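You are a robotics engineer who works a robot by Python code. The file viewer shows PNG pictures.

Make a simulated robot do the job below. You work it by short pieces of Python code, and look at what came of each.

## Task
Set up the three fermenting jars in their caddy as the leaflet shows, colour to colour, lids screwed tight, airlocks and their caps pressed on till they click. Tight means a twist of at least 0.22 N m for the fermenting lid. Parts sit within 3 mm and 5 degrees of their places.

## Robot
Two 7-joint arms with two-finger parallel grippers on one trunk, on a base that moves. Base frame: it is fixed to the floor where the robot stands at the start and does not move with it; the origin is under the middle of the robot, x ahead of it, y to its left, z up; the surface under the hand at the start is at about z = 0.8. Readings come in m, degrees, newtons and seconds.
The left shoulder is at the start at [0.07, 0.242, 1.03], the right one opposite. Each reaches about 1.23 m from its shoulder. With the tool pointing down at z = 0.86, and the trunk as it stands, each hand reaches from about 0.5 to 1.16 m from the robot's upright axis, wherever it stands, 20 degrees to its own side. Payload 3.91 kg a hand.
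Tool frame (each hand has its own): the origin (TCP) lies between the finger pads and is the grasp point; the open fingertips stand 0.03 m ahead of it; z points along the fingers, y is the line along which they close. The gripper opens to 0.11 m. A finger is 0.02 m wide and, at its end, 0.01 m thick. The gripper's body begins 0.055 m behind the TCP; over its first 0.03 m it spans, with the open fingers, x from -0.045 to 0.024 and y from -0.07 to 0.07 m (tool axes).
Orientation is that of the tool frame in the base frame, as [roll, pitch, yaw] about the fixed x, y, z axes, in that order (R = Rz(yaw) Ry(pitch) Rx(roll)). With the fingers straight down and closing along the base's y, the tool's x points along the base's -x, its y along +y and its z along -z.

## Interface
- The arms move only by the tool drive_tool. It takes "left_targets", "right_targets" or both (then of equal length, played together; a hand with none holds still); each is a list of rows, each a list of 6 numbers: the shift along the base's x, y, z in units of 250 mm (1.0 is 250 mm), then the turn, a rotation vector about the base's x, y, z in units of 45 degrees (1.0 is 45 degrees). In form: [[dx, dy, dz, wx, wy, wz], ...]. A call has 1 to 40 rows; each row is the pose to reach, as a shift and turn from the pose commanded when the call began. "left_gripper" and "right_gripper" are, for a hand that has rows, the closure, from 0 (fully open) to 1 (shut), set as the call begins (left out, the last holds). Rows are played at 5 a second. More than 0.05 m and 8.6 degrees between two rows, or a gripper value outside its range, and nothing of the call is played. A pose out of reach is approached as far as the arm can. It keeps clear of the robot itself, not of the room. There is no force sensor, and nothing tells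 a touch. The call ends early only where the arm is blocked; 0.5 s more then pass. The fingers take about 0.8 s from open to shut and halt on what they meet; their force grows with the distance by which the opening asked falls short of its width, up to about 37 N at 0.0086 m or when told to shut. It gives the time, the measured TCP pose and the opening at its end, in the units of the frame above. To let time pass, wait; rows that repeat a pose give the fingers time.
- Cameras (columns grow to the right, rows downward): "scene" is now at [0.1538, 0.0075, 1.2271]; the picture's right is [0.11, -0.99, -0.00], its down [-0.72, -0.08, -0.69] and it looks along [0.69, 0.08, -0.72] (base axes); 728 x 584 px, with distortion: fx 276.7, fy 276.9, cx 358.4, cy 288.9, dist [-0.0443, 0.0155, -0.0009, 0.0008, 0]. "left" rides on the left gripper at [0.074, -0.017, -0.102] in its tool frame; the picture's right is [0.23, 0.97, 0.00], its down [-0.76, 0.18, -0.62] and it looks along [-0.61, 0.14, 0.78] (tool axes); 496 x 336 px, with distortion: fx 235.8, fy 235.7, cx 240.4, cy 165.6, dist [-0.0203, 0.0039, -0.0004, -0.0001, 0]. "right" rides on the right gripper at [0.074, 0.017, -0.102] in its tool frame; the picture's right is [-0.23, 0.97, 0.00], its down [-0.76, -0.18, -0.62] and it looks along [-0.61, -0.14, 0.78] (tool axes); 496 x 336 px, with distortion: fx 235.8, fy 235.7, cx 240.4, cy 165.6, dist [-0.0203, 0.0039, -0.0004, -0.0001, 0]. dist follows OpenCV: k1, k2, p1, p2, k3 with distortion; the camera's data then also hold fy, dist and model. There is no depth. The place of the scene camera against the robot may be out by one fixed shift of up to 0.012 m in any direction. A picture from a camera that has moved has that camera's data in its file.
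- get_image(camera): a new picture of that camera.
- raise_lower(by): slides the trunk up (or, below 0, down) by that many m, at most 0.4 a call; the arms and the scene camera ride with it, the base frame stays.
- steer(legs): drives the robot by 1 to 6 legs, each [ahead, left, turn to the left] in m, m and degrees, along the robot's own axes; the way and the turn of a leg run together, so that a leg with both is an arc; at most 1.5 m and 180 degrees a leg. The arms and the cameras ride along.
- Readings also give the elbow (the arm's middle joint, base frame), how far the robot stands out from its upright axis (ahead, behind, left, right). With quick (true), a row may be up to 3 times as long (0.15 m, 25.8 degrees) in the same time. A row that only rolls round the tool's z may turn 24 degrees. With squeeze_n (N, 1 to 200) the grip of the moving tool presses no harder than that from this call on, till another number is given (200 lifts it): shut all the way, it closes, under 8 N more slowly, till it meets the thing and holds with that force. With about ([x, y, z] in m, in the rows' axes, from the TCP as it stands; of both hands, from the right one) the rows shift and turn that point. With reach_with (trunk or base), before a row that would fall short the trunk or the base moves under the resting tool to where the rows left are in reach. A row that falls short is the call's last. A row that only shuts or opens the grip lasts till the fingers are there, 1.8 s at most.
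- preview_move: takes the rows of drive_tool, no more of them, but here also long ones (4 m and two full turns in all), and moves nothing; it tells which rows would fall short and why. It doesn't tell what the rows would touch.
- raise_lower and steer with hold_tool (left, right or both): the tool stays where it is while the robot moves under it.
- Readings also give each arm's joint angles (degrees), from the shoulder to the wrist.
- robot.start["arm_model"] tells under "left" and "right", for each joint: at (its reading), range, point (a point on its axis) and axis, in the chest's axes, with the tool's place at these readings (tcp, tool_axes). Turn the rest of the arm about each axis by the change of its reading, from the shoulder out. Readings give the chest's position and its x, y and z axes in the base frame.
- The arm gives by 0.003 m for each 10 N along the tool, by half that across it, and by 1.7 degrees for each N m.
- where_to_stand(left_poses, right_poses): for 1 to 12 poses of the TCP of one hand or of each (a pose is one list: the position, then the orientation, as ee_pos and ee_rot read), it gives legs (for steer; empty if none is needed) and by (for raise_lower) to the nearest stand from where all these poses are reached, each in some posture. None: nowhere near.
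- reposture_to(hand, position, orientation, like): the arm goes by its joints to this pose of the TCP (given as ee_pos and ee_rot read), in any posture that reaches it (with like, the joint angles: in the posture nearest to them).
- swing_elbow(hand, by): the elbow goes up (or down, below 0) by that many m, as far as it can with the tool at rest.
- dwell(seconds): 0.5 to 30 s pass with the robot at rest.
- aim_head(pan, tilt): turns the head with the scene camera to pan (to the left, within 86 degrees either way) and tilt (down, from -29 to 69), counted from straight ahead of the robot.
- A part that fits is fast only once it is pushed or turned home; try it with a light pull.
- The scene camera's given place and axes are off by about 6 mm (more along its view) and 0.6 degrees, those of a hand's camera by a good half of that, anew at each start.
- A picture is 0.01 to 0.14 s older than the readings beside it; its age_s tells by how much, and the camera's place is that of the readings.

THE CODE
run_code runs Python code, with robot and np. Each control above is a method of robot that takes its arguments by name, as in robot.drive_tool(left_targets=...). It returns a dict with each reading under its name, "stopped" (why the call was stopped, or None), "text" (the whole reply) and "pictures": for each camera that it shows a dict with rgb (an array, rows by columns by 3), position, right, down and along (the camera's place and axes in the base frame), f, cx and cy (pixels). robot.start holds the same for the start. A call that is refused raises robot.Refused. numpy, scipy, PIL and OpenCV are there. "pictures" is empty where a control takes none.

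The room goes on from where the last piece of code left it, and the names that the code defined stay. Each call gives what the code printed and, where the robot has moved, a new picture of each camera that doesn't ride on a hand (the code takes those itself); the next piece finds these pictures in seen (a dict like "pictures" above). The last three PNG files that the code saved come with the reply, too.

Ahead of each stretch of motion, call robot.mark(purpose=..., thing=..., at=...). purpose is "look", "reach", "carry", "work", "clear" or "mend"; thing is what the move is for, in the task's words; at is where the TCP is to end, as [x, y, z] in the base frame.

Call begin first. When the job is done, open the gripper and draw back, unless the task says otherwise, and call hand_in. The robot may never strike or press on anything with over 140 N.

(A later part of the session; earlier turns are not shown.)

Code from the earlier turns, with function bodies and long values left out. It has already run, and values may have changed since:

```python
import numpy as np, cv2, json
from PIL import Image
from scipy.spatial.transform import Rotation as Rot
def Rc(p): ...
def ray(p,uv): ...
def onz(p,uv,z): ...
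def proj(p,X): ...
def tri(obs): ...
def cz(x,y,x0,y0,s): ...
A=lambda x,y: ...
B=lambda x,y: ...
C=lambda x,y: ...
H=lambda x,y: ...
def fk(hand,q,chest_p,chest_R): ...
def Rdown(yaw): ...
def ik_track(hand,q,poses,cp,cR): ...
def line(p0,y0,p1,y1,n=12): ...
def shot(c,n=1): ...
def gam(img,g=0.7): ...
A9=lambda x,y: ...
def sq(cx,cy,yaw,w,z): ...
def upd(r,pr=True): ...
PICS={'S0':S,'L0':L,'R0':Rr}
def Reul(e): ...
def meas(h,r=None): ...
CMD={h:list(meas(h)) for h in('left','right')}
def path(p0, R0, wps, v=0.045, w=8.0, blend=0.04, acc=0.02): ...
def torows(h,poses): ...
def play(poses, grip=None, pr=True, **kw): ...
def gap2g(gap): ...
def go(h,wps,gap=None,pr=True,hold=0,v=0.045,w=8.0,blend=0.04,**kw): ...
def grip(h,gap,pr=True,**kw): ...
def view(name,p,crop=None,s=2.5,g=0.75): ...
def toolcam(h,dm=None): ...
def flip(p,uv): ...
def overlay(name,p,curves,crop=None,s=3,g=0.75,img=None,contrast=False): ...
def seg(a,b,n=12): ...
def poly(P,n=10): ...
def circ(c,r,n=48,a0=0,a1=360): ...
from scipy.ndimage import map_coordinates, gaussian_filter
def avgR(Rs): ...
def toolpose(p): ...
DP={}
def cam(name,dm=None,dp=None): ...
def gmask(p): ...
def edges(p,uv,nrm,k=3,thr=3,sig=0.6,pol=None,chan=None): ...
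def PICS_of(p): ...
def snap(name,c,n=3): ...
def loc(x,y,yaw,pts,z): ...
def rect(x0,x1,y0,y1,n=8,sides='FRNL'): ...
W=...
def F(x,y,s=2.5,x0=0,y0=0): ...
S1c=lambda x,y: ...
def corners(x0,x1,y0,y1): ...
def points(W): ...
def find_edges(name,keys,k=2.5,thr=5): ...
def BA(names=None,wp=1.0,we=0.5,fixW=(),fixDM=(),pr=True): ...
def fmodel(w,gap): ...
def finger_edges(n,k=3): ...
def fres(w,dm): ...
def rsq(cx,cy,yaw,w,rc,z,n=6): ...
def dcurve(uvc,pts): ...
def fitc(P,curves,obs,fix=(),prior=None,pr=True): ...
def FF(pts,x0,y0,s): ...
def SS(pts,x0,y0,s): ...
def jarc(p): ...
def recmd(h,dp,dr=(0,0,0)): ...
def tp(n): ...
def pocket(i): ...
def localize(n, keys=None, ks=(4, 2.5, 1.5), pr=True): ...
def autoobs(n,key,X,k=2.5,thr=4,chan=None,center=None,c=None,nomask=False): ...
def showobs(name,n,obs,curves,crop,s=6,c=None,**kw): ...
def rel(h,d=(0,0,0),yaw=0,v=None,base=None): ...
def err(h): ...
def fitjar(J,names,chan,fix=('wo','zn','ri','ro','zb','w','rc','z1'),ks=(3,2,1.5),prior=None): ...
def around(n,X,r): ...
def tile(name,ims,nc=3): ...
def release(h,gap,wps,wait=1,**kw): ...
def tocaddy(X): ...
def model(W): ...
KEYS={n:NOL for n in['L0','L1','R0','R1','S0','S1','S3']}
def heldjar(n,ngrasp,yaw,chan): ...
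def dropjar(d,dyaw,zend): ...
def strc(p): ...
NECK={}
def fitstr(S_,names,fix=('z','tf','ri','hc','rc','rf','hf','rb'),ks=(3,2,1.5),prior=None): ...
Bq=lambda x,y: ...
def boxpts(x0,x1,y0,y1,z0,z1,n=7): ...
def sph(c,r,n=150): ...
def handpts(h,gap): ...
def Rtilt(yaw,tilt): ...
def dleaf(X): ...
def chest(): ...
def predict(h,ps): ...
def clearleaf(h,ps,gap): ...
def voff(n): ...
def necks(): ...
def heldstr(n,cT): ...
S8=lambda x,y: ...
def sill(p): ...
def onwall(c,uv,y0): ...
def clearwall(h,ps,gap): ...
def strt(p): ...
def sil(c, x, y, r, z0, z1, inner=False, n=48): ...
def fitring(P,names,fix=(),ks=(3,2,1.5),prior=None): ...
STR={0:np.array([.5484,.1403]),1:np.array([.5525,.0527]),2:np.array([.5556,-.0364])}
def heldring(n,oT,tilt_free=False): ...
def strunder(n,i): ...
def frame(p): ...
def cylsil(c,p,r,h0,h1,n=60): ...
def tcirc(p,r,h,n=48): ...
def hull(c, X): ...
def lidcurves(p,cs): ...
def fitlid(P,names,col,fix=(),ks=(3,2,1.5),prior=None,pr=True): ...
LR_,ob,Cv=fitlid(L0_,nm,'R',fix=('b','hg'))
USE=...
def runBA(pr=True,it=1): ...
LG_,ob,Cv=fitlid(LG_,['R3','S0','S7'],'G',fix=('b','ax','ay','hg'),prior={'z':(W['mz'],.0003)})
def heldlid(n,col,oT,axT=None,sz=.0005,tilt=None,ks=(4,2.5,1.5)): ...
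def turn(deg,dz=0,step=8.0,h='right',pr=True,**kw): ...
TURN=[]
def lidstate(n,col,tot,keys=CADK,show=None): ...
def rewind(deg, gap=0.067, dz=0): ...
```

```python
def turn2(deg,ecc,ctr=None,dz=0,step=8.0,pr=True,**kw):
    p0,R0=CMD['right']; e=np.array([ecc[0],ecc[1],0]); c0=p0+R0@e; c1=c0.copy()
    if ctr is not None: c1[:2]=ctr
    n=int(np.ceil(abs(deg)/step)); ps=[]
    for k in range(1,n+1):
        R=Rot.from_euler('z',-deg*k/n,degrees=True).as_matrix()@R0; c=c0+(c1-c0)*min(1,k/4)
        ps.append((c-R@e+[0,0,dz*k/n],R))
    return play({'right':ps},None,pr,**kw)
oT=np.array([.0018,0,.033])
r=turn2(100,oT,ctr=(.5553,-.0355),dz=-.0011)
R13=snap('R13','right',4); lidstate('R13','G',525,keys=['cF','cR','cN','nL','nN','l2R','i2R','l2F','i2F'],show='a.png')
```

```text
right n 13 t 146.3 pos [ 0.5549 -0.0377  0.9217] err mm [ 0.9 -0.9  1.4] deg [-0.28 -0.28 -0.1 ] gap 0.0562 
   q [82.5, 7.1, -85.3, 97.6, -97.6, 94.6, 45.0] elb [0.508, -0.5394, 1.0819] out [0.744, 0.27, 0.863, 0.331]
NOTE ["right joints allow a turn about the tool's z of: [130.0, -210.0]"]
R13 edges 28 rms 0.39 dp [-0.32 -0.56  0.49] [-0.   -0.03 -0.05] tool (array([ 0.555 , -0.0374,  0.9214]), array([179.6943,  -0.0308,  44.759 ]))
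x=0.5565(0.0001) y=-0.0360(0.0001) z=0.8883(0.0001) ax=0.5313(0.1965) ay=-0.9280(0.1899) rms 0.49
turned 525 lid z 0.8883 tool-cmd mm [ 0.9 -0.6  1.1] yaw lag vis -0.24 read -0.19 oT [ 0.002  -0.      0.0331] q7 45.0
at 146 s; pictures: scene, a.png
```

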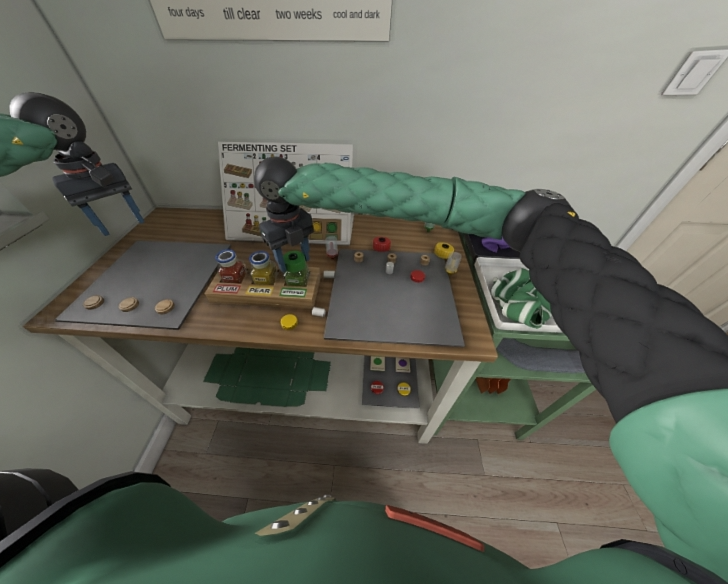

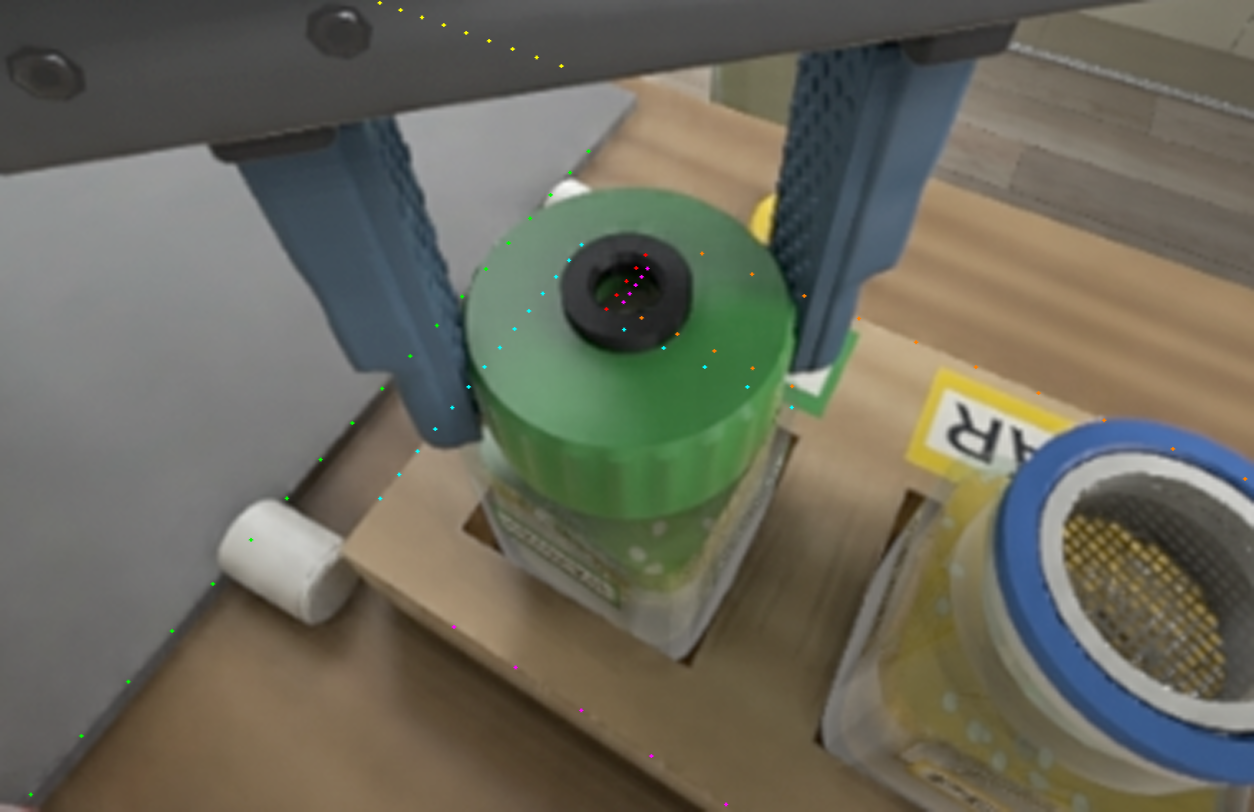

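```python
r=turn2(115,oT,ctr=(.5553,-.0355),dz=-.0010)
R14=snap('R14','right',4); lidstate('R14','G',640,keys=['cF','cR','cN','nL','l2R','i2R','l2N','i2N'],show='a.png')
```

```text
right n 15 t 149.7 pos [ 0.5557 -0.0338  0.9193] err mm [ 1.  0. -0.] deg [ 0.16 -0.15  0.8 ] gap 0.0566 
   q [77.5, 6.2, -79.7, 97.4, -101.9, 99.8, 158.0] elb [0.5023, -0.5307, 1.0345] out [0.717, 0.27, 0.863, 0.328]
NOTE ["right joints allow a turn about the tool's z of: [20.0, -330.0]"]
R14 edges 35 rms 0.28 dp [0.2  0.79 0.61] [ 0.03 -0.    0.06] tool (array([ 0.5552, -0.0336,  0.9201]), array([-179.8556,    0.106 ,  -69.1573]))
x=0.5565(0.0001) y=-0.0365(0.0003) z=0.8871(0.0002) ax=-0.5630(0.2891) ay=-0.3366(0.2544) rms 0.56
turned 640 lid z 0.8871 tool-cmd mm [0.5 0.2 0.8] yaw lag vis 0.84 read 0.78 oT [ 0.0033 -0.0001  0.033 ] q7 158.0
at 150 s; pictures: scene, a.png
```

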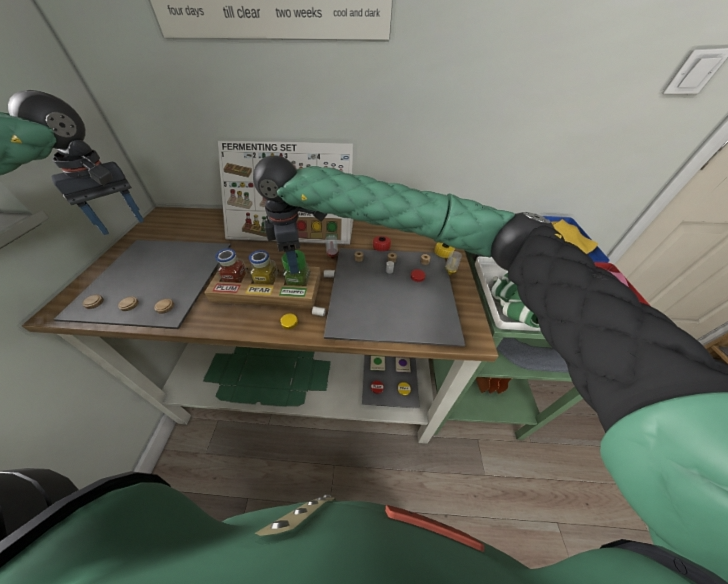

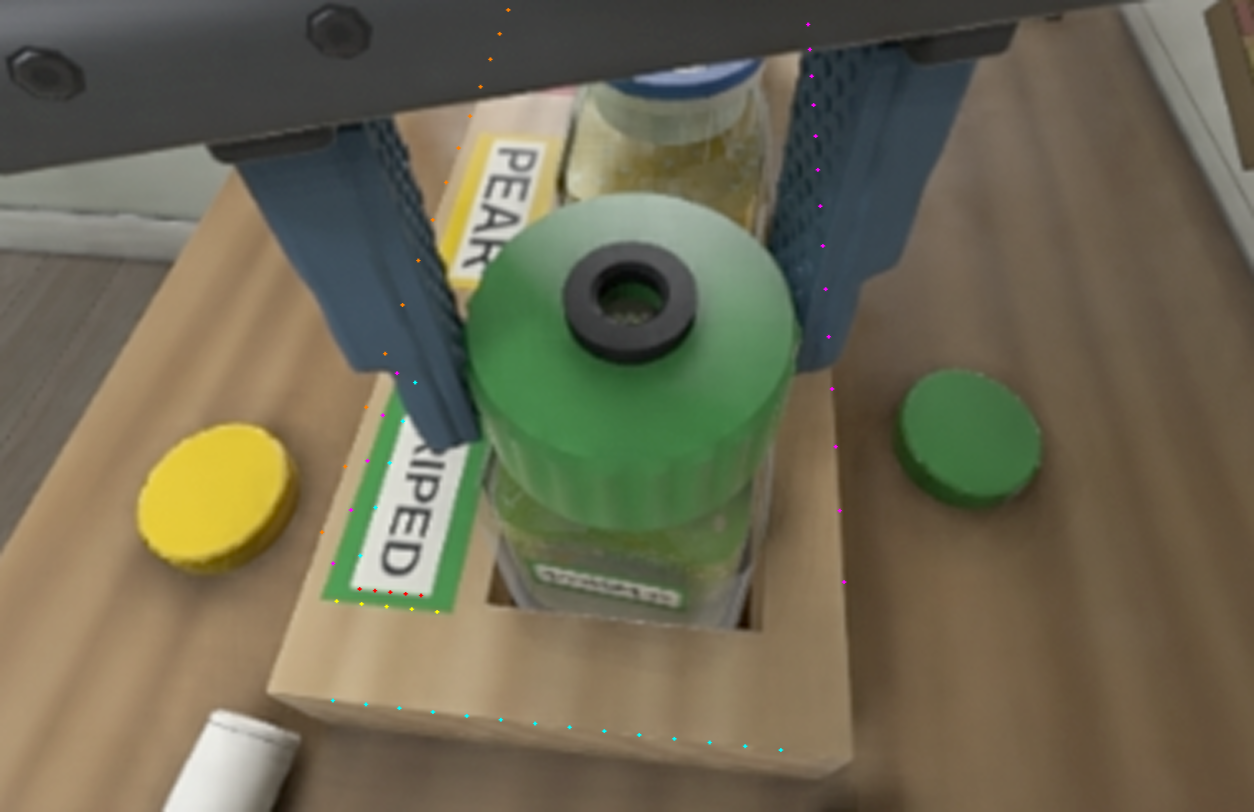

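```python
robot.mark(purpose='clear',thing='green lid',at=[STR[2][0],STR[2][1],0.98])
r=grip('right',.072,squeeze_n=200)
R15=snap('R15','right',4); KEYS['R15']=KEYS['R14']; localize('R15',KEYS['R15']); print('springback',tp('R14')[1][2]-tp('R15')[1][2])
PG,ob,Cv=fitlid(dict(LG_,x=.556,y=-.036,z=.887),['R15'],'G',fix=('b','hg','r','h','rg'),ks=(4,2.5,1.5))
KEYS['R12']=KEYS['R8']; KEYS['R13']=['cF','cN','nL','l1R','i1R']; KEYS['R11']=KEYS['R6']
USE+=['R6','R8','R9','R10','R11','R12','R13','R15']
runBA(it=2)
for n in USE:
    if n[0]=='R': print(n,np.round(DP[n][:3]*1e3,1),end='; ')
nm=['R0','L0','L1','S0','R1']
LR_,ob,Cv=fitlid(dict(LR_,r=LG_['r'],h=LG_['h']),nm,'R',fix=('b','hg','r','h','rg'))
def Raxis(a,yaw):
    # tool with z along -a and x near the heading yaw
    z=-np.array(a,float); z/=np.linalg.norm(z); x=np.array([np.cos(np.radians(yaw)),np.sin(np.radians(yaw)),0]); x-=z*(x@z); x/=np.linalg.norm(x); return np.c_[x,np.cross(z,x),z]
AIR={'R':(.70,-.10),'G':(.88,-.395),'Y':(.672,-.452)}
def dcyl(X,c,r,z1): 
    dr=np.maximum(np.linalg.norm(X[:,:2]-c,axis=1)-r,0); return np.hypot(dr,np.maximum(X[:,2]-z1,0)).min()
for k,(n1,u1,n2,u2) in {'R':('S0',C(84,345),'R12',F(496,174,3.3,60,90)),'G':('S0',C(596,186),'R0',H(579,280)),'Y':('S0',C(845,440),'R0',H(487,45))}.items():
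    print(k,onz(cam(n1),u1,.801),onz(cam(n2),u2,.801))
```

```text
right n 1 t 150.2 pos [ 0.5546 -0.0345  0.9202] err mm [-0.1 -0.7  0.9] deg [0.09 0.03 0.3 ] gap 0.0723 
   q [77.4, 6.2, -79.7, 97.3, -101.8, 99.9, 158.5] elb [0.501, -0.5326, 1.0353] out [0.717, 0.27, 0.863, 0.328]
NOTE ["right joints allow a turn about the tool's z of: [20.0, -330.0]"]
R15 edges 34 rms 0.24 dp [0.95 0.49 0.09] [ 0.04 -0.02  0.08] tool (array([ 0.5555, -0.0341,  0.9196]), array([179.9714,   0.072 , -69.7155]))
springback 0.5581350206655173
x=0.5571(0.0001) y=-0.0373(0.0001) z=0.8873(0.0002) ax=-0.7201(0.2711) ay=-0.8614(0.2585) rms 0.51
{'cx': 0.5526, 'cy': 0.0516, 'cz': 0.8394, 'cyaw': 2.3592, 'mz': 0.8073, 'fw': 0.0092, 'fe': 0.0008, 'fz': 0.0296}
left [-3.61 -0.73  6.49] [-0.23 -0.17 -0.26] sd [0.19 0.11 0.48] [0.03 0.04 0.04]
right [ 3.83 -3.02  3.53] [-0.39 -0.37 -0.06] sd [0.24 0.17 0.51] [0.05 0.07 0.05]
scene [  2.22   5.79 -16.45] [0.22 0.37 0.1 ] sd [0.74 0.9  0.72] [0.09 0.08 0.07]
R0 [0.  0.1 0. ]; R1 [-0.1  0.3  0.1]; R3 [0.4 0.2 0.1]; R6 [ 0.2 -0.7 -0.2]; R8 [-0.4  0.4  0.6]; R9 [ 0.5  0.7 -0.2]; R10 [-0.4  0.5  0.1]; R11 [-0.9  0.6 -0.2]; R12 [-0.4  0.   0.3]; R13 [-0.3 -0.7  0.3]; R15 [ 0.8  0.3 -0.1]; x=0.7645(0.0001) y=-0.2544(0.0001) z=0.8041(0.0001) ax=-0.5928(0.3111) ay=9.2090(0.3036) rms 0.34
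R [ 0.6958 -0.1066  0.801 ] [ 0.6952 -0.1059  0.801 ]
G [ 0.878  -0.4139  0.801 ] [ 0.882  -0.4115  0.801 ]
Y [ 0.6645 -0.4626  0.801 ] [ 0.6599 -0.4571  0.801 ]
at 150 s; pictures: scene
```

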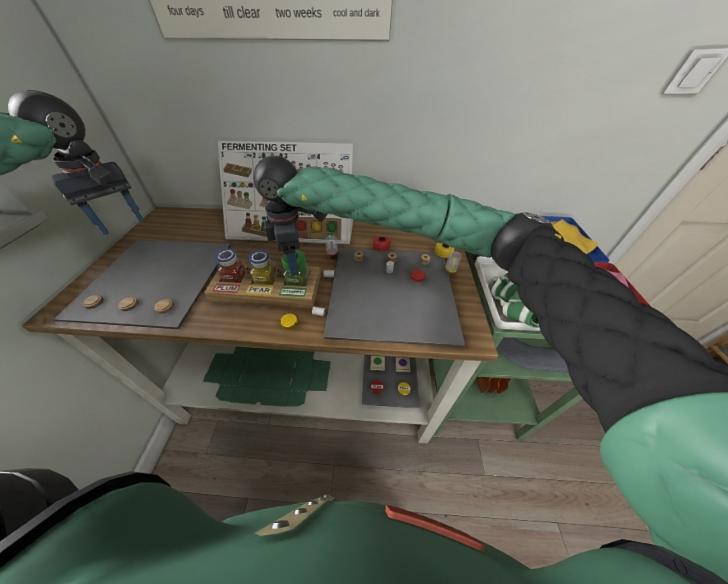

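```python
AIR={'R':np.array([.6955,-.1062]),'G':np.array([.880,-.413]),'Y':np.array([.662,-.460])}
def clearall(h,ps,gap,skip=()):
    P=np.vstack(list(handpts(h,gap).values())); X=np.vstack([P@R.T+p for p,R in ps]); o={'leaf':round(dleaf(X),3)}
    for k,c in AIR.items():
        if k not in skip: o['air'+k]=round(dcyl(X,c,.02,.89),3)
    return o
Rl,ol=frame(LR_); Rg=Raxis(Rl[:,2],105); g=ol+Rl[:,2]*.0335
p=CMD['right'][0]
wps=[(p+[0,0,.055],Rdown(-55)),((0.66,-0.17,0.985),Rdown(25)),(g+Rl[:,2]*.10,Raxis(Rl[:,2],90)),(g+Rl[:,2]*.05,Rg)]
ps=path(*CMD['right'],wps,blend=.025,w=8.3); predict('right',ps); cl=clearall('right',ps+[(g,Rg)],.074); print(cl,len(ps))
robot.mark(purpose='reach',thing='red lid',at=list(g))
if min(cl.values())>.012:
    r=play({'right':ps},{'right':gap2g(.076)})
    R16=snap('R16','right',6); KEYS['R16']=['nF','nL','nR']; localize('R16',KEYS['R16'])
    LRa,ob,Cv=fitlid(LR_,['R16'],'R',fix=('b','hg','r','h','rg'),prior={'z':(LR_['z'],.0005)}); print(voff('R16'))
    showobs('a.png','R16',ob,[Cv['R16s'],Cv['R16g']]+[model(W)[k] for k in KEYS['R16']],(0,60,496,336),2.5)
```

```text
pred q end [ 80.  19. -82.  76. -93.  98. -48.] elbow end [ 0.4871 -0.6413  1.0662] max elbow y -0.521 max err 0.0002
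{'leaf': np.float64(0.035), 'airR': np.float64(0.062), 'airG': np.float64(0.115), 'airY': np.float64(0.137)} 23
right n 23 t 155.2 pos [ 0.778  -0.2531  0.8867] err mm [0.1 0.4 0.2] deg [-0.33  0.16  0.09] gap 0.0768 
   q [81.7, 18.5, -83.8, 75.0, -91.5, 96.9, -48.5] elb [0.487, -0.6474, 1.0756] out [0.97, 0.27, 0.862, 0.462]
NOTE ["right joints allow a turn about the tool's z of: [220.0, -120.0]"]
R16 edges 20 rms 0.14 dp [ 0.01 -0.1   0.15] [-0.01  0.01  0.  ] tool (array([ 0.778 , -0.2531,  0.8863]), array([-170.6962,   -1.5155,  104.7772]))
x=0.7642(0.0001) y=-0.2530(0.0001) z=0.8043(0.0001) ax=0.7999(0.2542) ay=10.0916(0.2391) rms 0.37
[-0.0002 -0.0004  0.0003]
at 155 s; pictures: scene, a.png
```

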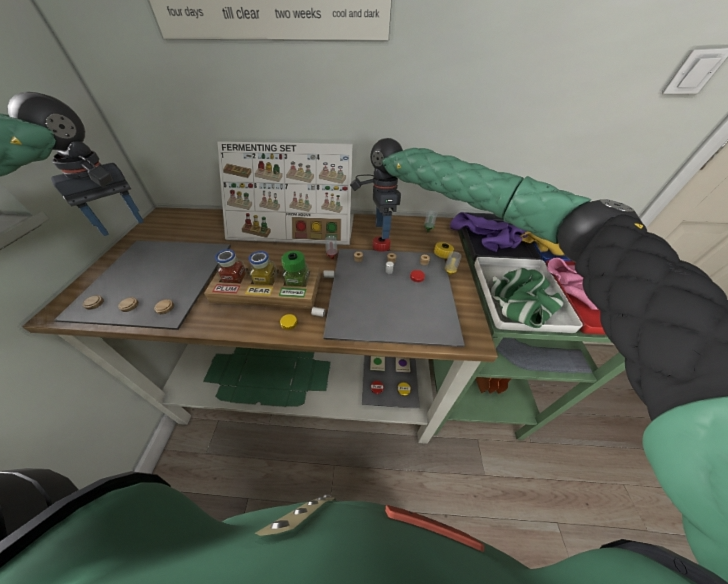

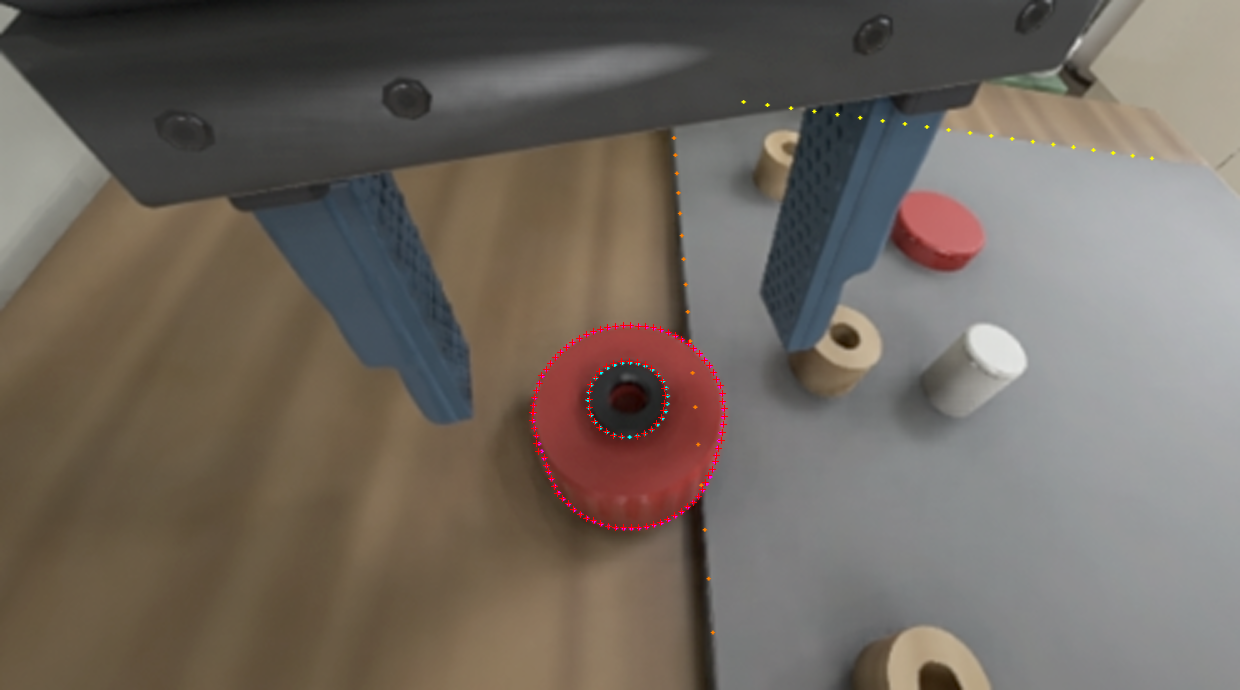

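```python
localize('R4',['nN','nR','nL'],pr=False)
LG_,ob,Cv=fitlid(dict(LG_,ax=0,ay=0,z=W['mz']),['R3','R4'],'G',fix=('b','ax','ay','z'),ks=(2,1.5))
SH={k:LG_[k] for k in('r','h','rg','hg','b')}; FIXL=('b','hg','r','h','rg')
LRa,ob,Cv=fitlid(dict(LRa,**SH),['R16'],'R',fix=FIXL,prior={'z':(LR_['z'],.0005)})
LRb,ob,Cv=fitlid(dict(LRa,**SH),['R16','R0','L0','L1'],'R',fix=FIXL)
```

```text
x=0.4472(0.0001) y=-0.4472(0.0000) r=0.0280(0.0000) h=0.0254(0.0001) rg=0.0109(0.0000) hg=0.0049(0.0001) rms 0.30
x=0.7642(0.0001) y=-0.2539(0.0001) z=0.8039(0.0001) ax=-0.6355(0.1964) ay=10.0465(0.1831) rms 0.24
x=0.7643(0.0001) y=-0.2539(0.0001) z=0.8040(0.0001) ax=-0.1235(0.2041) ay=10.0044(0.1955) rms 0.37
at 155 s; pictures: none, as the robot has not moved
```

```python
Rl,ol=frame(dict(LRb,ax=-.4)); Rg=Raxis(Rl[:,2],105); g=ol+Rl[:,2]*.0335+np.array([-.0002,-.0002,.0002])
r=go('right',[(g+Rl[:,2]*.03,Rg),(g,Rg,.02)],gap=.072,pr=False)
r=grip('right',0)
R17=snap('R17','right',4)
P,ob,Cv,oT,aT=heldlid('R17','R',np.array([0,0,.0335]),sz=.001); print(oT,aT)
a=showobs(None,'R17',ob,[Cv['R17s'],Cv['R17g']],(160,110,340,280),4)
def carrylid(i,yaw_end,mid,name,col):
    global r,P,oT,aT
    Rq=Rdown(yaw_end); h=np.r_[STR[i],0.9075+.007]-Rq@oT
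    robot.mark(purpose='carry',thing=name,at=list(h-[0,0,.026]))
    p,R=CMD['right']
    ps=path(p,R,mid(p,R)+[(h+[0,0,.025],Rdown(yaw_end-6)),(h,Rq)],blend=.03,w=8.3); o=predict('right',ps); cl=clearall('right',ps,.056); print(cl,len(ps))
    return ps,o,cl
ps,o,cl=carrylid(0,265,lambda p,R:[(p-R[:,2]*.05,None),((0.72,-0.21,0.98),Rdown(135)),((0.62,-0.03,0.995),Rdown(200))],'red lid','R')
print(robot.preview_move(right_targets=torows('right',ps))['text'])
Image.fromarray(a).save('a.png')
```

```text
NOTE ["right joints allow a turn about the tool's z of: [220.0, -120.0]"]
right n 1 t 157.5 pos [ 0.7704 -0.254   0.8389] err mm [ 0.5 -0.2  1.7] deg [0.08 0.25 0.18] gap 0.0548 
   q [78.9, 18.7, -84.8, 74.9, -92.5, 94.3, -49.1] elb [0.4841, -0.6501, 1.0514] out [0.967, 0.27, 0.862, 0.463]
NOTE ["right joints allow a turn about the tool's z of: [220.0, -120.0]"]
x=0.7639(0.0001) y=-0.2535(0.0001) z=0.8045(0.0001) ax=-0.3145(0.1383) ay=10.2178(0.1454) rms 0.26
[ 0.0012 -0.0001  0.0342] [ 0.0002 -0.0012 -1.    ]
pred q end [  97.   -8.  -96.   78.  -83.   83. -172.] elbow end [ 0.4989 -0.3844  1.1286] max elbow y -0.36 max err 0.0611
{'leaf': np.float64(0.038), 'airR': np.float64(0.064), 'airG': np.float64(0.115), 'airY': np.float64(0.14)} 23
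right hand would fall short: row 22, 23 (row 22: joint 7 at its end (1 is at the shoulder); short by 0.008 m and 3.0 degrees; another posture of the arm reaches the last pose; with reach_with the robot looks for a place from which the rows are in reach)
at 158 s; pictures: scene, a.png
```

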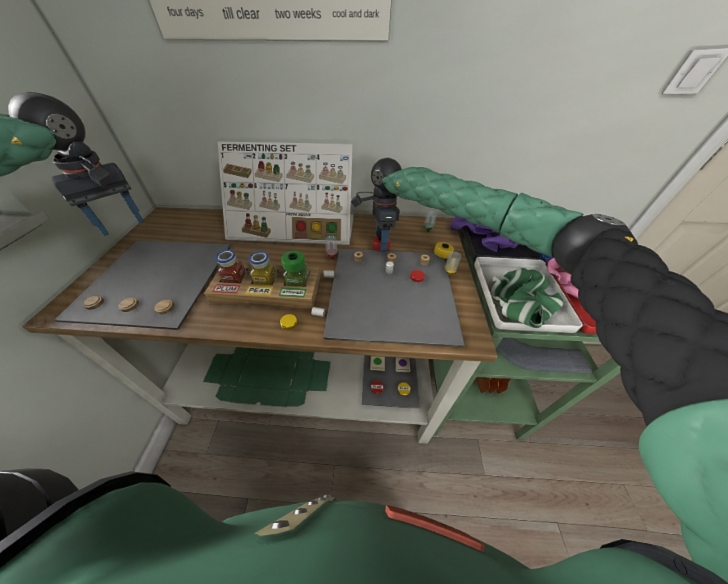

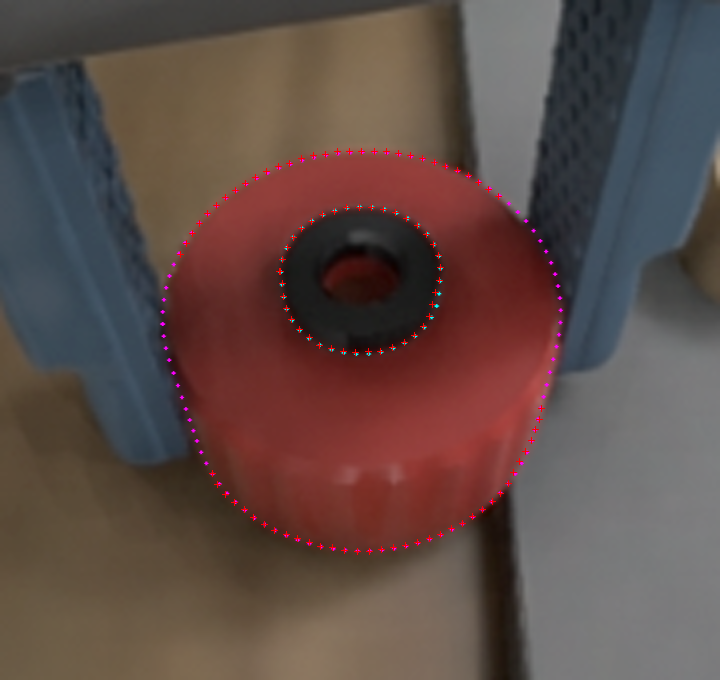

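```python
ps,o,cl=carrylid(0,254,lambda p,R:[(p-R[:,2]*.05,None),((0.72,-0.21,0.98),Rdown(135)),((0.62,-0.03,0.995),Rdown(195))],'red lid','R')
t_=robot.preview_move(right_targets=torows('right',ps))['text']; print(t_)
if t_.startswith('every'):
    r=play({'right':ps})
    K0=['cN','cF','cL','mR']+[a_+b+c for a_ in'li' for b in '01' for c in 'FRNL']
    R18=snap('R18','right',6); KEYS['R18']=K0; localize('R18',K0)
    P,ob,Cv,oT2,aT2=heldlid('R18','R',oT,aT,tilt=.5); print(oT2,aT2,STR[0],NECK[0],voff('R18'))
    showobs('b.png','R18',ob,[Cv['R18s'],Cv['R18g']]+[model(W)[k] for k in K0],(60,90,440,336),3.3)
```

```text
pred q end [  87.  -12.  -87.   77.  -94.   93. -165.] elbow end [ 0.4908 -0.3531  1.1228] max elbow y -0.353 max err 0.0001
{'leaf': np.float64(0.038), 'airR': np.float64(0.064), 'airG': np.float64(0.115), 'airY': np.float64(0.14)} 22
every row is in reach
right n 22 t 162.4 pos [0.5484 0.1416 0.9498] err mm [-1.  -0.1  1.1] deg [-0.16  0.15 -0.  ] gap 0.0548 
   q [87.0, -11.7, -87.0, 77.3, -94.0, 92.6, -165.3] elb [0.4966, -0.3651, 1.125] out [0.709, 0.27, 0.865, 0.316]
NOTE ["right joints allow a turn about the tool's z of: [340.0, 0.0]"]
R18 edges 60 rms 0.23 dp [0.23 0.29 0.93] [0.02 0.01 0.03] tool (array([0.5492, 0.1412, 0.9505]), array([ 179.8926,   -0.2098, -105.9723]))
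x=0.5488(0.0001) y=0.1401(0.0001) z=0.9162(0.0001) ax=0.0103(0.1012) ay=0.4552(0.1141) rms 0.26
[ 0.0011 -0.      0.0343] [ 0.0016 -0.0058 -1.    ] [0.5492 0.1405] [0.5484 0.1408] [ 0.0002  0.0005 -0.0018]
at 162 s; pictures: scene, b.png
```

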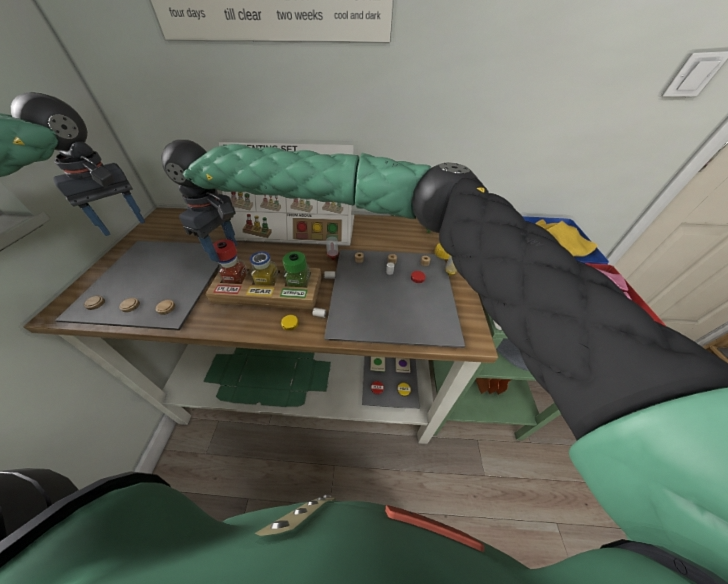

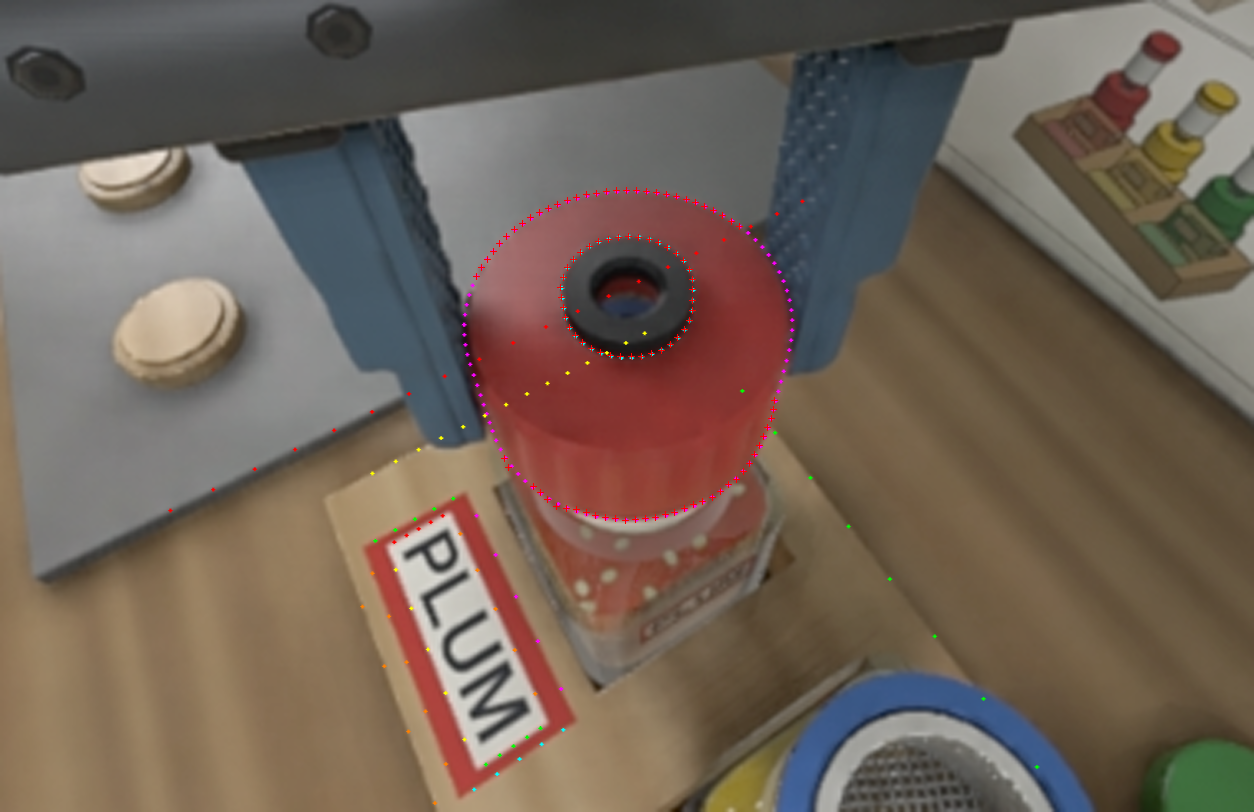

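```python
def setlid(d,zlid,col,n,keys):
    r=go('right',[rel('right',(d[0],d[1],-.003),0,.008),rel('right',(d[0],d[1],-(zlid-.9025)),0,.008)])
    if err('right')[2]>3.5: print('BLOCKED'); return None
    r=go('right',[rel('right',(0,0,-.0118),0,.007)])
    snap(n,'right',4); lidstate(n,col,0,keys); return TURN[-1][2]
oT=oT2
z=setlid((0,.0001),.9162,'R','R19',K0)
if z is not None and z<.8955:
    robot.mark(purpose='work',thing='red lid',at=[STR[0][0],STR[0][1],0.92])
    r=turn2(325,oT,dz=-.0028,step=8.3)
    R20=snap('R20','right',4); lidstate('R20','R',325,keys=K0,show='a.png')
```

```text
right n 2 t 163.2 pos [0.5495 0.1427 0.9358] err mm [0.1 0.9 0.8] deg [-0.16  0.15 -0.1 ] gap 0.0548 
   q [86.4, -11.8, -87.7, 77.0, -94.5, 91.8, -165.4] elb [0.4923, -0.3597, 1.1203] out [0.709, 0.27, 0.865, 0.316]
NOTE ["right joints allow a turn about the tool's z of: [340.0, 0.0]"]
right n 2 t 163.9 pos [0.5491 0.1423 0.928 ] err mm [-0.3  0.5  4.8] deg [-0.08 -0.29 -0.2 ] gap 0.0548 
   q [86.0, -11.8, -88.3, 76.9, -95.1, 91.3, -165.4] elb [0.4915, -0.3643, 1.116] out [0.708, 0.27, 0.864, 0.316]
NOTE ["right joints allow a turn about the tool's z of: [340.0, 0.0]"]
R19 edges 56 rms 0.18 dp [-0.06 -0.56  0.21] [0.01 0.01 0.03] tool (array([0.5489, 0.1414, 0.9283]), array([-179.7311,   -0.065 , -106.1155]))
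x=0.5486(0.0001) y=0.1402(0.0001) z=0.8941(0.0001) ax=0.0254(0.1009) ay=0.1538(0.1205) rms 0.25
turned 0 lid z 0.8941 tool-cmd mm [-0.5 -0.4  5.1] yaw lag vis -0.12 read -0.15 oT [0.0012 0.0001 0.0342] q7 -165.4
right n 40 t 172.3 pos [0.5504 0.1408 0.9236] err mm [ 1.7 -1.   3.2] deg [0.28 0.1  0.2 ] gap 0.0548 
   q [78.1, -12.4, -79.7, 77.1, -104.8, 99.0, 157.9] elb [0.4805, -0.3582, 1.0457] out [0.71, 0.27, 0.864, 0.317]
NOTE ["right joints allow a turn about the tool's z of: [20.0, -330.0]"]
R20 edges 55 rms 0.27 dp [-0.55  0.24  0.68] [0.03 0.01 0.05] tool (array([0.5494, 0.1409, 0.9245]), array([-179.9148,    0.2661,  -70.7926]))
x=0.5498(0.0000) y=0.1398(0.0001) z=0.8904(0.0001) ax=0.1966(0.1024) ay=0.3262(0.1119) rms 0.28
turned 325 lid z 0.8904 tool-cmd mm [ 0.6 -0.9  4.1] yaw lag vis 0.21 read 0.15 oT [0.0012 0.     0.0341] q7 157.9
at 172 s; pictures: scene, a.png
```

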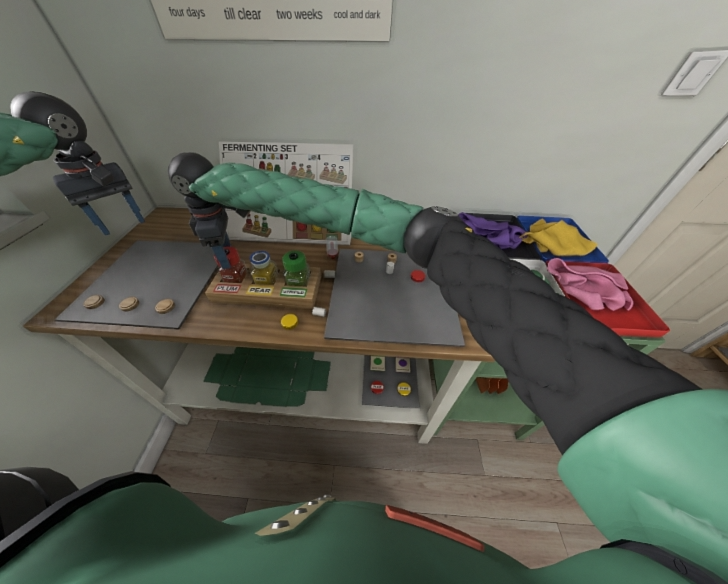

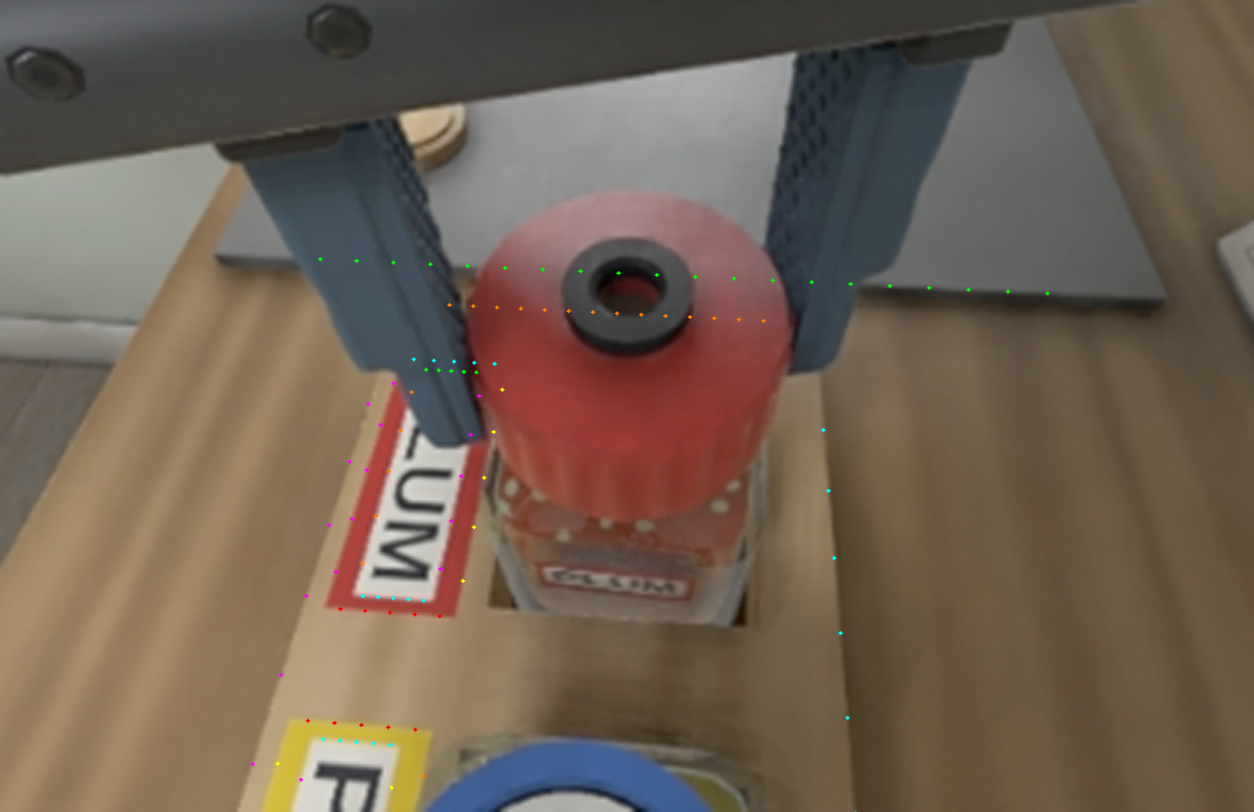

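```python
def rewind2(deg,ctr,dz,gap=.067):
    p,R=CMD['right']; r=play({'right':[(np.r_[ctr,p[2]+dz],R)]},{'right':gap2g(gap)},False,squeeze_n=200)
    n=int(np.ceil(deg/22.)); ps=[rel('right',(0,0,0),deg*k/n) for k in range(1,n+1)]
    return play({'right':ps})
r=rewind2(325,(.5497,.1404),.0030)
r=grip('right',0,squeeze_n=17)
R21=snap('R21','right',3); oT=np.array([0,0,.0332]); lidstate('R21','R',325,keys=K0)
P,ob,Cv,oT,aT2=heldlid('R21','R',oT,aT,tilt=.5)
r=turn2(326,oT,dz=-.0033,step=8.3)
R22=snap('R22','right',4); lidstate('R22','R',651,keys=K0,show='a.png')
```

```text
NOTE ["right joints allow a turn about the tool's z of: [20.0, -330.0]"]
right n 15 t 176.5 pos [0.5488 0.1411 0.9237] err mm [-0.9  0.7  0.3] deg [0.05 0.19 0.2 ] gap 0.0676 
   q [86.9, -11.6, -90.0, 77.2, -93.5, 89.5, -165.7] elb [0.4907, -0.3642, 1.1256] out [0.709, 0.27, 0.865, 0.315]
NOTE ["right joints allow a turn about the tool's z of: [340.0, 0.0]"]
right n 1 t 177.7 pos [0.549  0.1413 0.924 ] err mm [-0.7  0.9  0.6] deg [-0.07  0.12 -0.1 ] gap 0.0563 
   q [86.9, -11.6, -90.0, 77.1, -93.4, 89.6, -165.3] elb [0.4907, -0.3642, 1.1256] out [0.71, 0.27, 0.865, 0.315]
NOTE ["right joints allow a turn about the tool's z of: [340.0, 0.0]"]
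R21 edges 55 rms 0.21 dp [ 0.36 -0.1   0.03] [-0.01  0.01 -0.  ] tool (array([0.5496, 0.1407, 0.924 ]), array([ 179.9068,   -0.1967, -106.1271]))
x=0.5492(0.0000) y=0.1396(0.0001) z=0.8906(0.0001) ax=-0.0267(0.1008) ay=0.2283(0.1030) rms 0.29
turned 325 lid z 0.8906 tool-cmd mm [-0.1  0.3  0.7] yaw lag vis -0.13 read -0.12 oT [0.001  0.     0.0334] q7 -165.3
x=0.5492(0.0000) y=0.1396(0.0001) z=0.8907(0.0001) ax=-0.0158(0.0995) ay=0.2305(0.1027) rms 0.29
right n 40 t 186.1 pos [0.5494 0.1407 0.921 ] err mm [0.3 0.3 0.9] deg [ 0.32 -0.    0.6 ] gap 0.0563 
   q [77.1, -12.3, -79.4, 77.3, -105.9, 99.2, 158.4] elb [0.4809, -0.3584, 1.0427] out [0.71, 0.27, 0.865, 0.316]
NOTE ["right joints allow a turn about the tool's z of: [20.0, -330.0]"]
R22 edges 55 rms 0.32 dp [-1.02 -0.55 -0.1 ] [0.03 0.04 0.05] tool (array([0.5491, 0.1396, 0.9208]), array([-179.9586,    0.2786,  -71.4547]))
x=0.5494(0.0000) y=0.1391(0.0001) z=0.8876(0.0001) ax=0.2450(0.0982) ay=-0.0008(0.1024) rms 0.22
turned 651 lid z 0.8876 tool-cmd mm [ 0.  -0.9  0.7] yaw lag vis 0.55 read 0.49 oT [ 0.0007 -0.0002  0.0331] q7 158.4
at 186 s; pictures: scene, a.png
```

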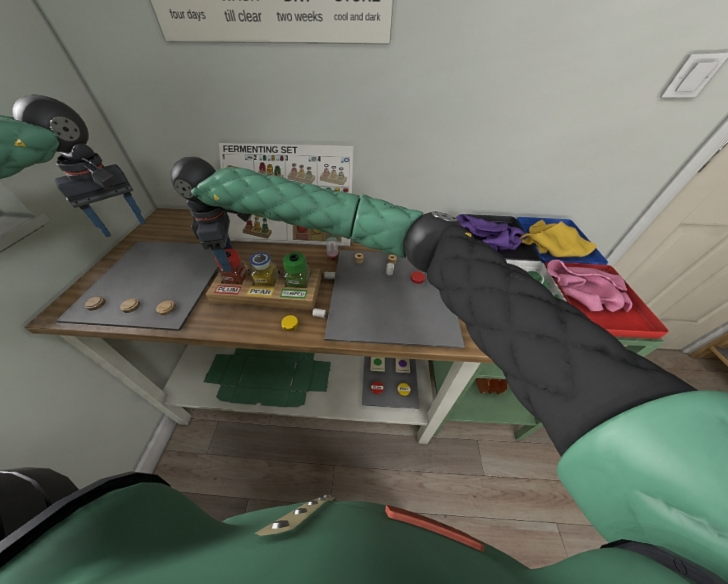

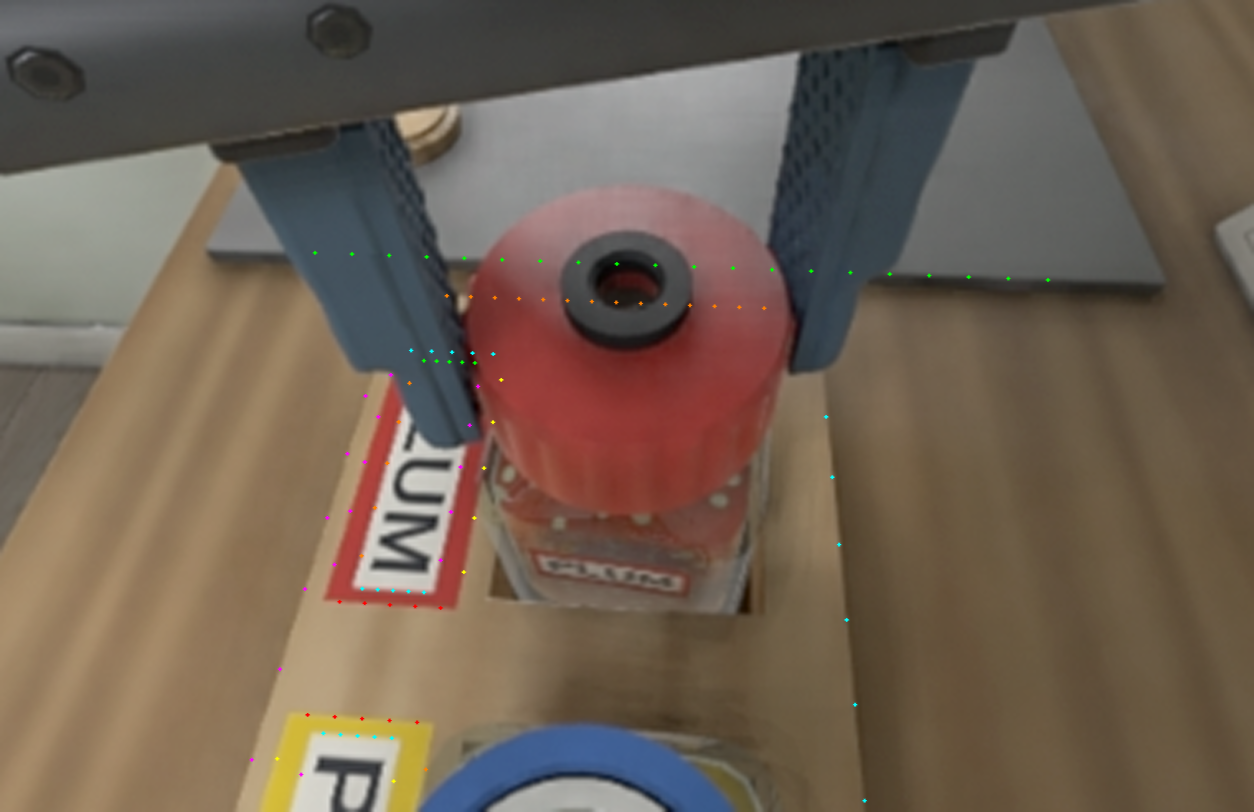

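```python
def ribs(n,oT,hh=(.006,.010,.014,.018)):
    p=PICS[n]; tc=toolcam('right'); a=np.radians(np.arange(-55,55,.5)); im=p['rgb'].astype(float).sum(2); out=0
    for h in hh:
        X=np.c_[oT[0]+.028*np.cos(a),oT[1]+.028*np.sin(a),np.full(len(a),oT[2]-h)]; uv=proj(tc,X); out=out+map_coordinates(im,[uv[:,1],uv[:,0]],order=3)
    from scipy.ndimage import gaussian_filter1d
    return np.degrees(a),(out-gaussian_filter1d(out,12))/len(hh)
def ribphase(n,oT,N=None):
    a,s=ribs(n,oT); w=np.hanning(len(a)); Ns=np.arange(18,61); F_=[np.sum(w*s*np.exp(-1j*k*np.radians(a))) for k in Ns]
    k=N or Ns[np.argmax(np.abs(F_))]; f=F_[k-18]; return k,round(-np.degrees(np.angle(f))/k,2),round(abs(f)/w.sum(),2)
o22=np.array([.0007,-.0001,.0332])
r=turn2(10,o22,step=4)
R23=snap('R23','right',6); lidstate('R23','R',661,keys=K0)
for n,o in(('R18',[.0012,0,.0342]),('R19',[.0012,0,.0342]),('R20',[.0012,0,.0342]),('R21',[.001,0,.0334]),('R22',o22),('R23',o22)): print(n,ribphase(n,o))
for n,o in(('R11',[.0017,0,.033]),('R12',[.0018,0,.033]),('R13',[.002,0,.033]),('R14',[.0033,0,.033]),('R15',[.0033,0,.033])): print(n,ribphase(n,o))
tile('a.png',[overlay(None,cam(n),[],(185,190,315,290),5.5,contrast=True) for n in('R21','R22','R23','R20')],2)
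```

```text
right n 3 t 187.1 pos [0.5495 0.1405 0.9206] err mm [0.3 0.  0.5] deg [0.08 0.11 1.  ] gap 0.0563 
   q [76.6, -12.5, -79.0, 77.2, -106.4, 99.9, 167.7] elb [0.4786, -0.3579, 1.0391] out [0.708, 0.27, 0.864, 0.317]
NOTE ["right joints allow a turn about the tool's z of: [10.0, -340.0]"]
R23 edges 48 rms 0.25 dp [-0.13  0.22  0.57] [-0.02  0.01  0.04] tool (array([0.5493, 0.1393, 0.9204]), array([179.8541,   0.0277, -80.9904]))
x=0.5494(0.0000) y=0.1390(0.0001) z=0.8876(0.0001) ax=0.1583(0.1024) ay=0.0398(0.1066) rms 0.28
turned 661 lid z 0.8876 tool-cmd mm [ 0.1 -1.2  0.4] yaw lag vis 1.01 read 0.97 oT [ 0.0003 -0.0001  0.0328] q7 167.7
R18 (np.int64(23), np.float64(3.37), np.float64(4.03))
R19 (np.int64(23), np.float64(3.34), np.float64(3.51))
R20 (np.int64(22), np.float64(3.82), np.float64(4.86))
R21 (np.int64(23), np.float64(-2.25), np.float64(3.23))
R22 (np.int64(23), np.float64(-6.33), np.float64(3.74))
R23 (np.int64(23), np.float64(0.05), np.float64(4.17))
R11 (np.int64(23), np.float64(0.47), np.float64(3.15))
R12 (np.int64(23), np.float64(0.31), np.float64(3.69))
R13 (np.int64(24), np.float64(-2.82), np.float64(5.19))
R14 (np.int64(23), np.float64(6.43), np.float64(4.45))
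R15 (np.int64(23), np.float64(6.33), np.float64(4.58))
at 187 s; pictures: scene, a.png
```

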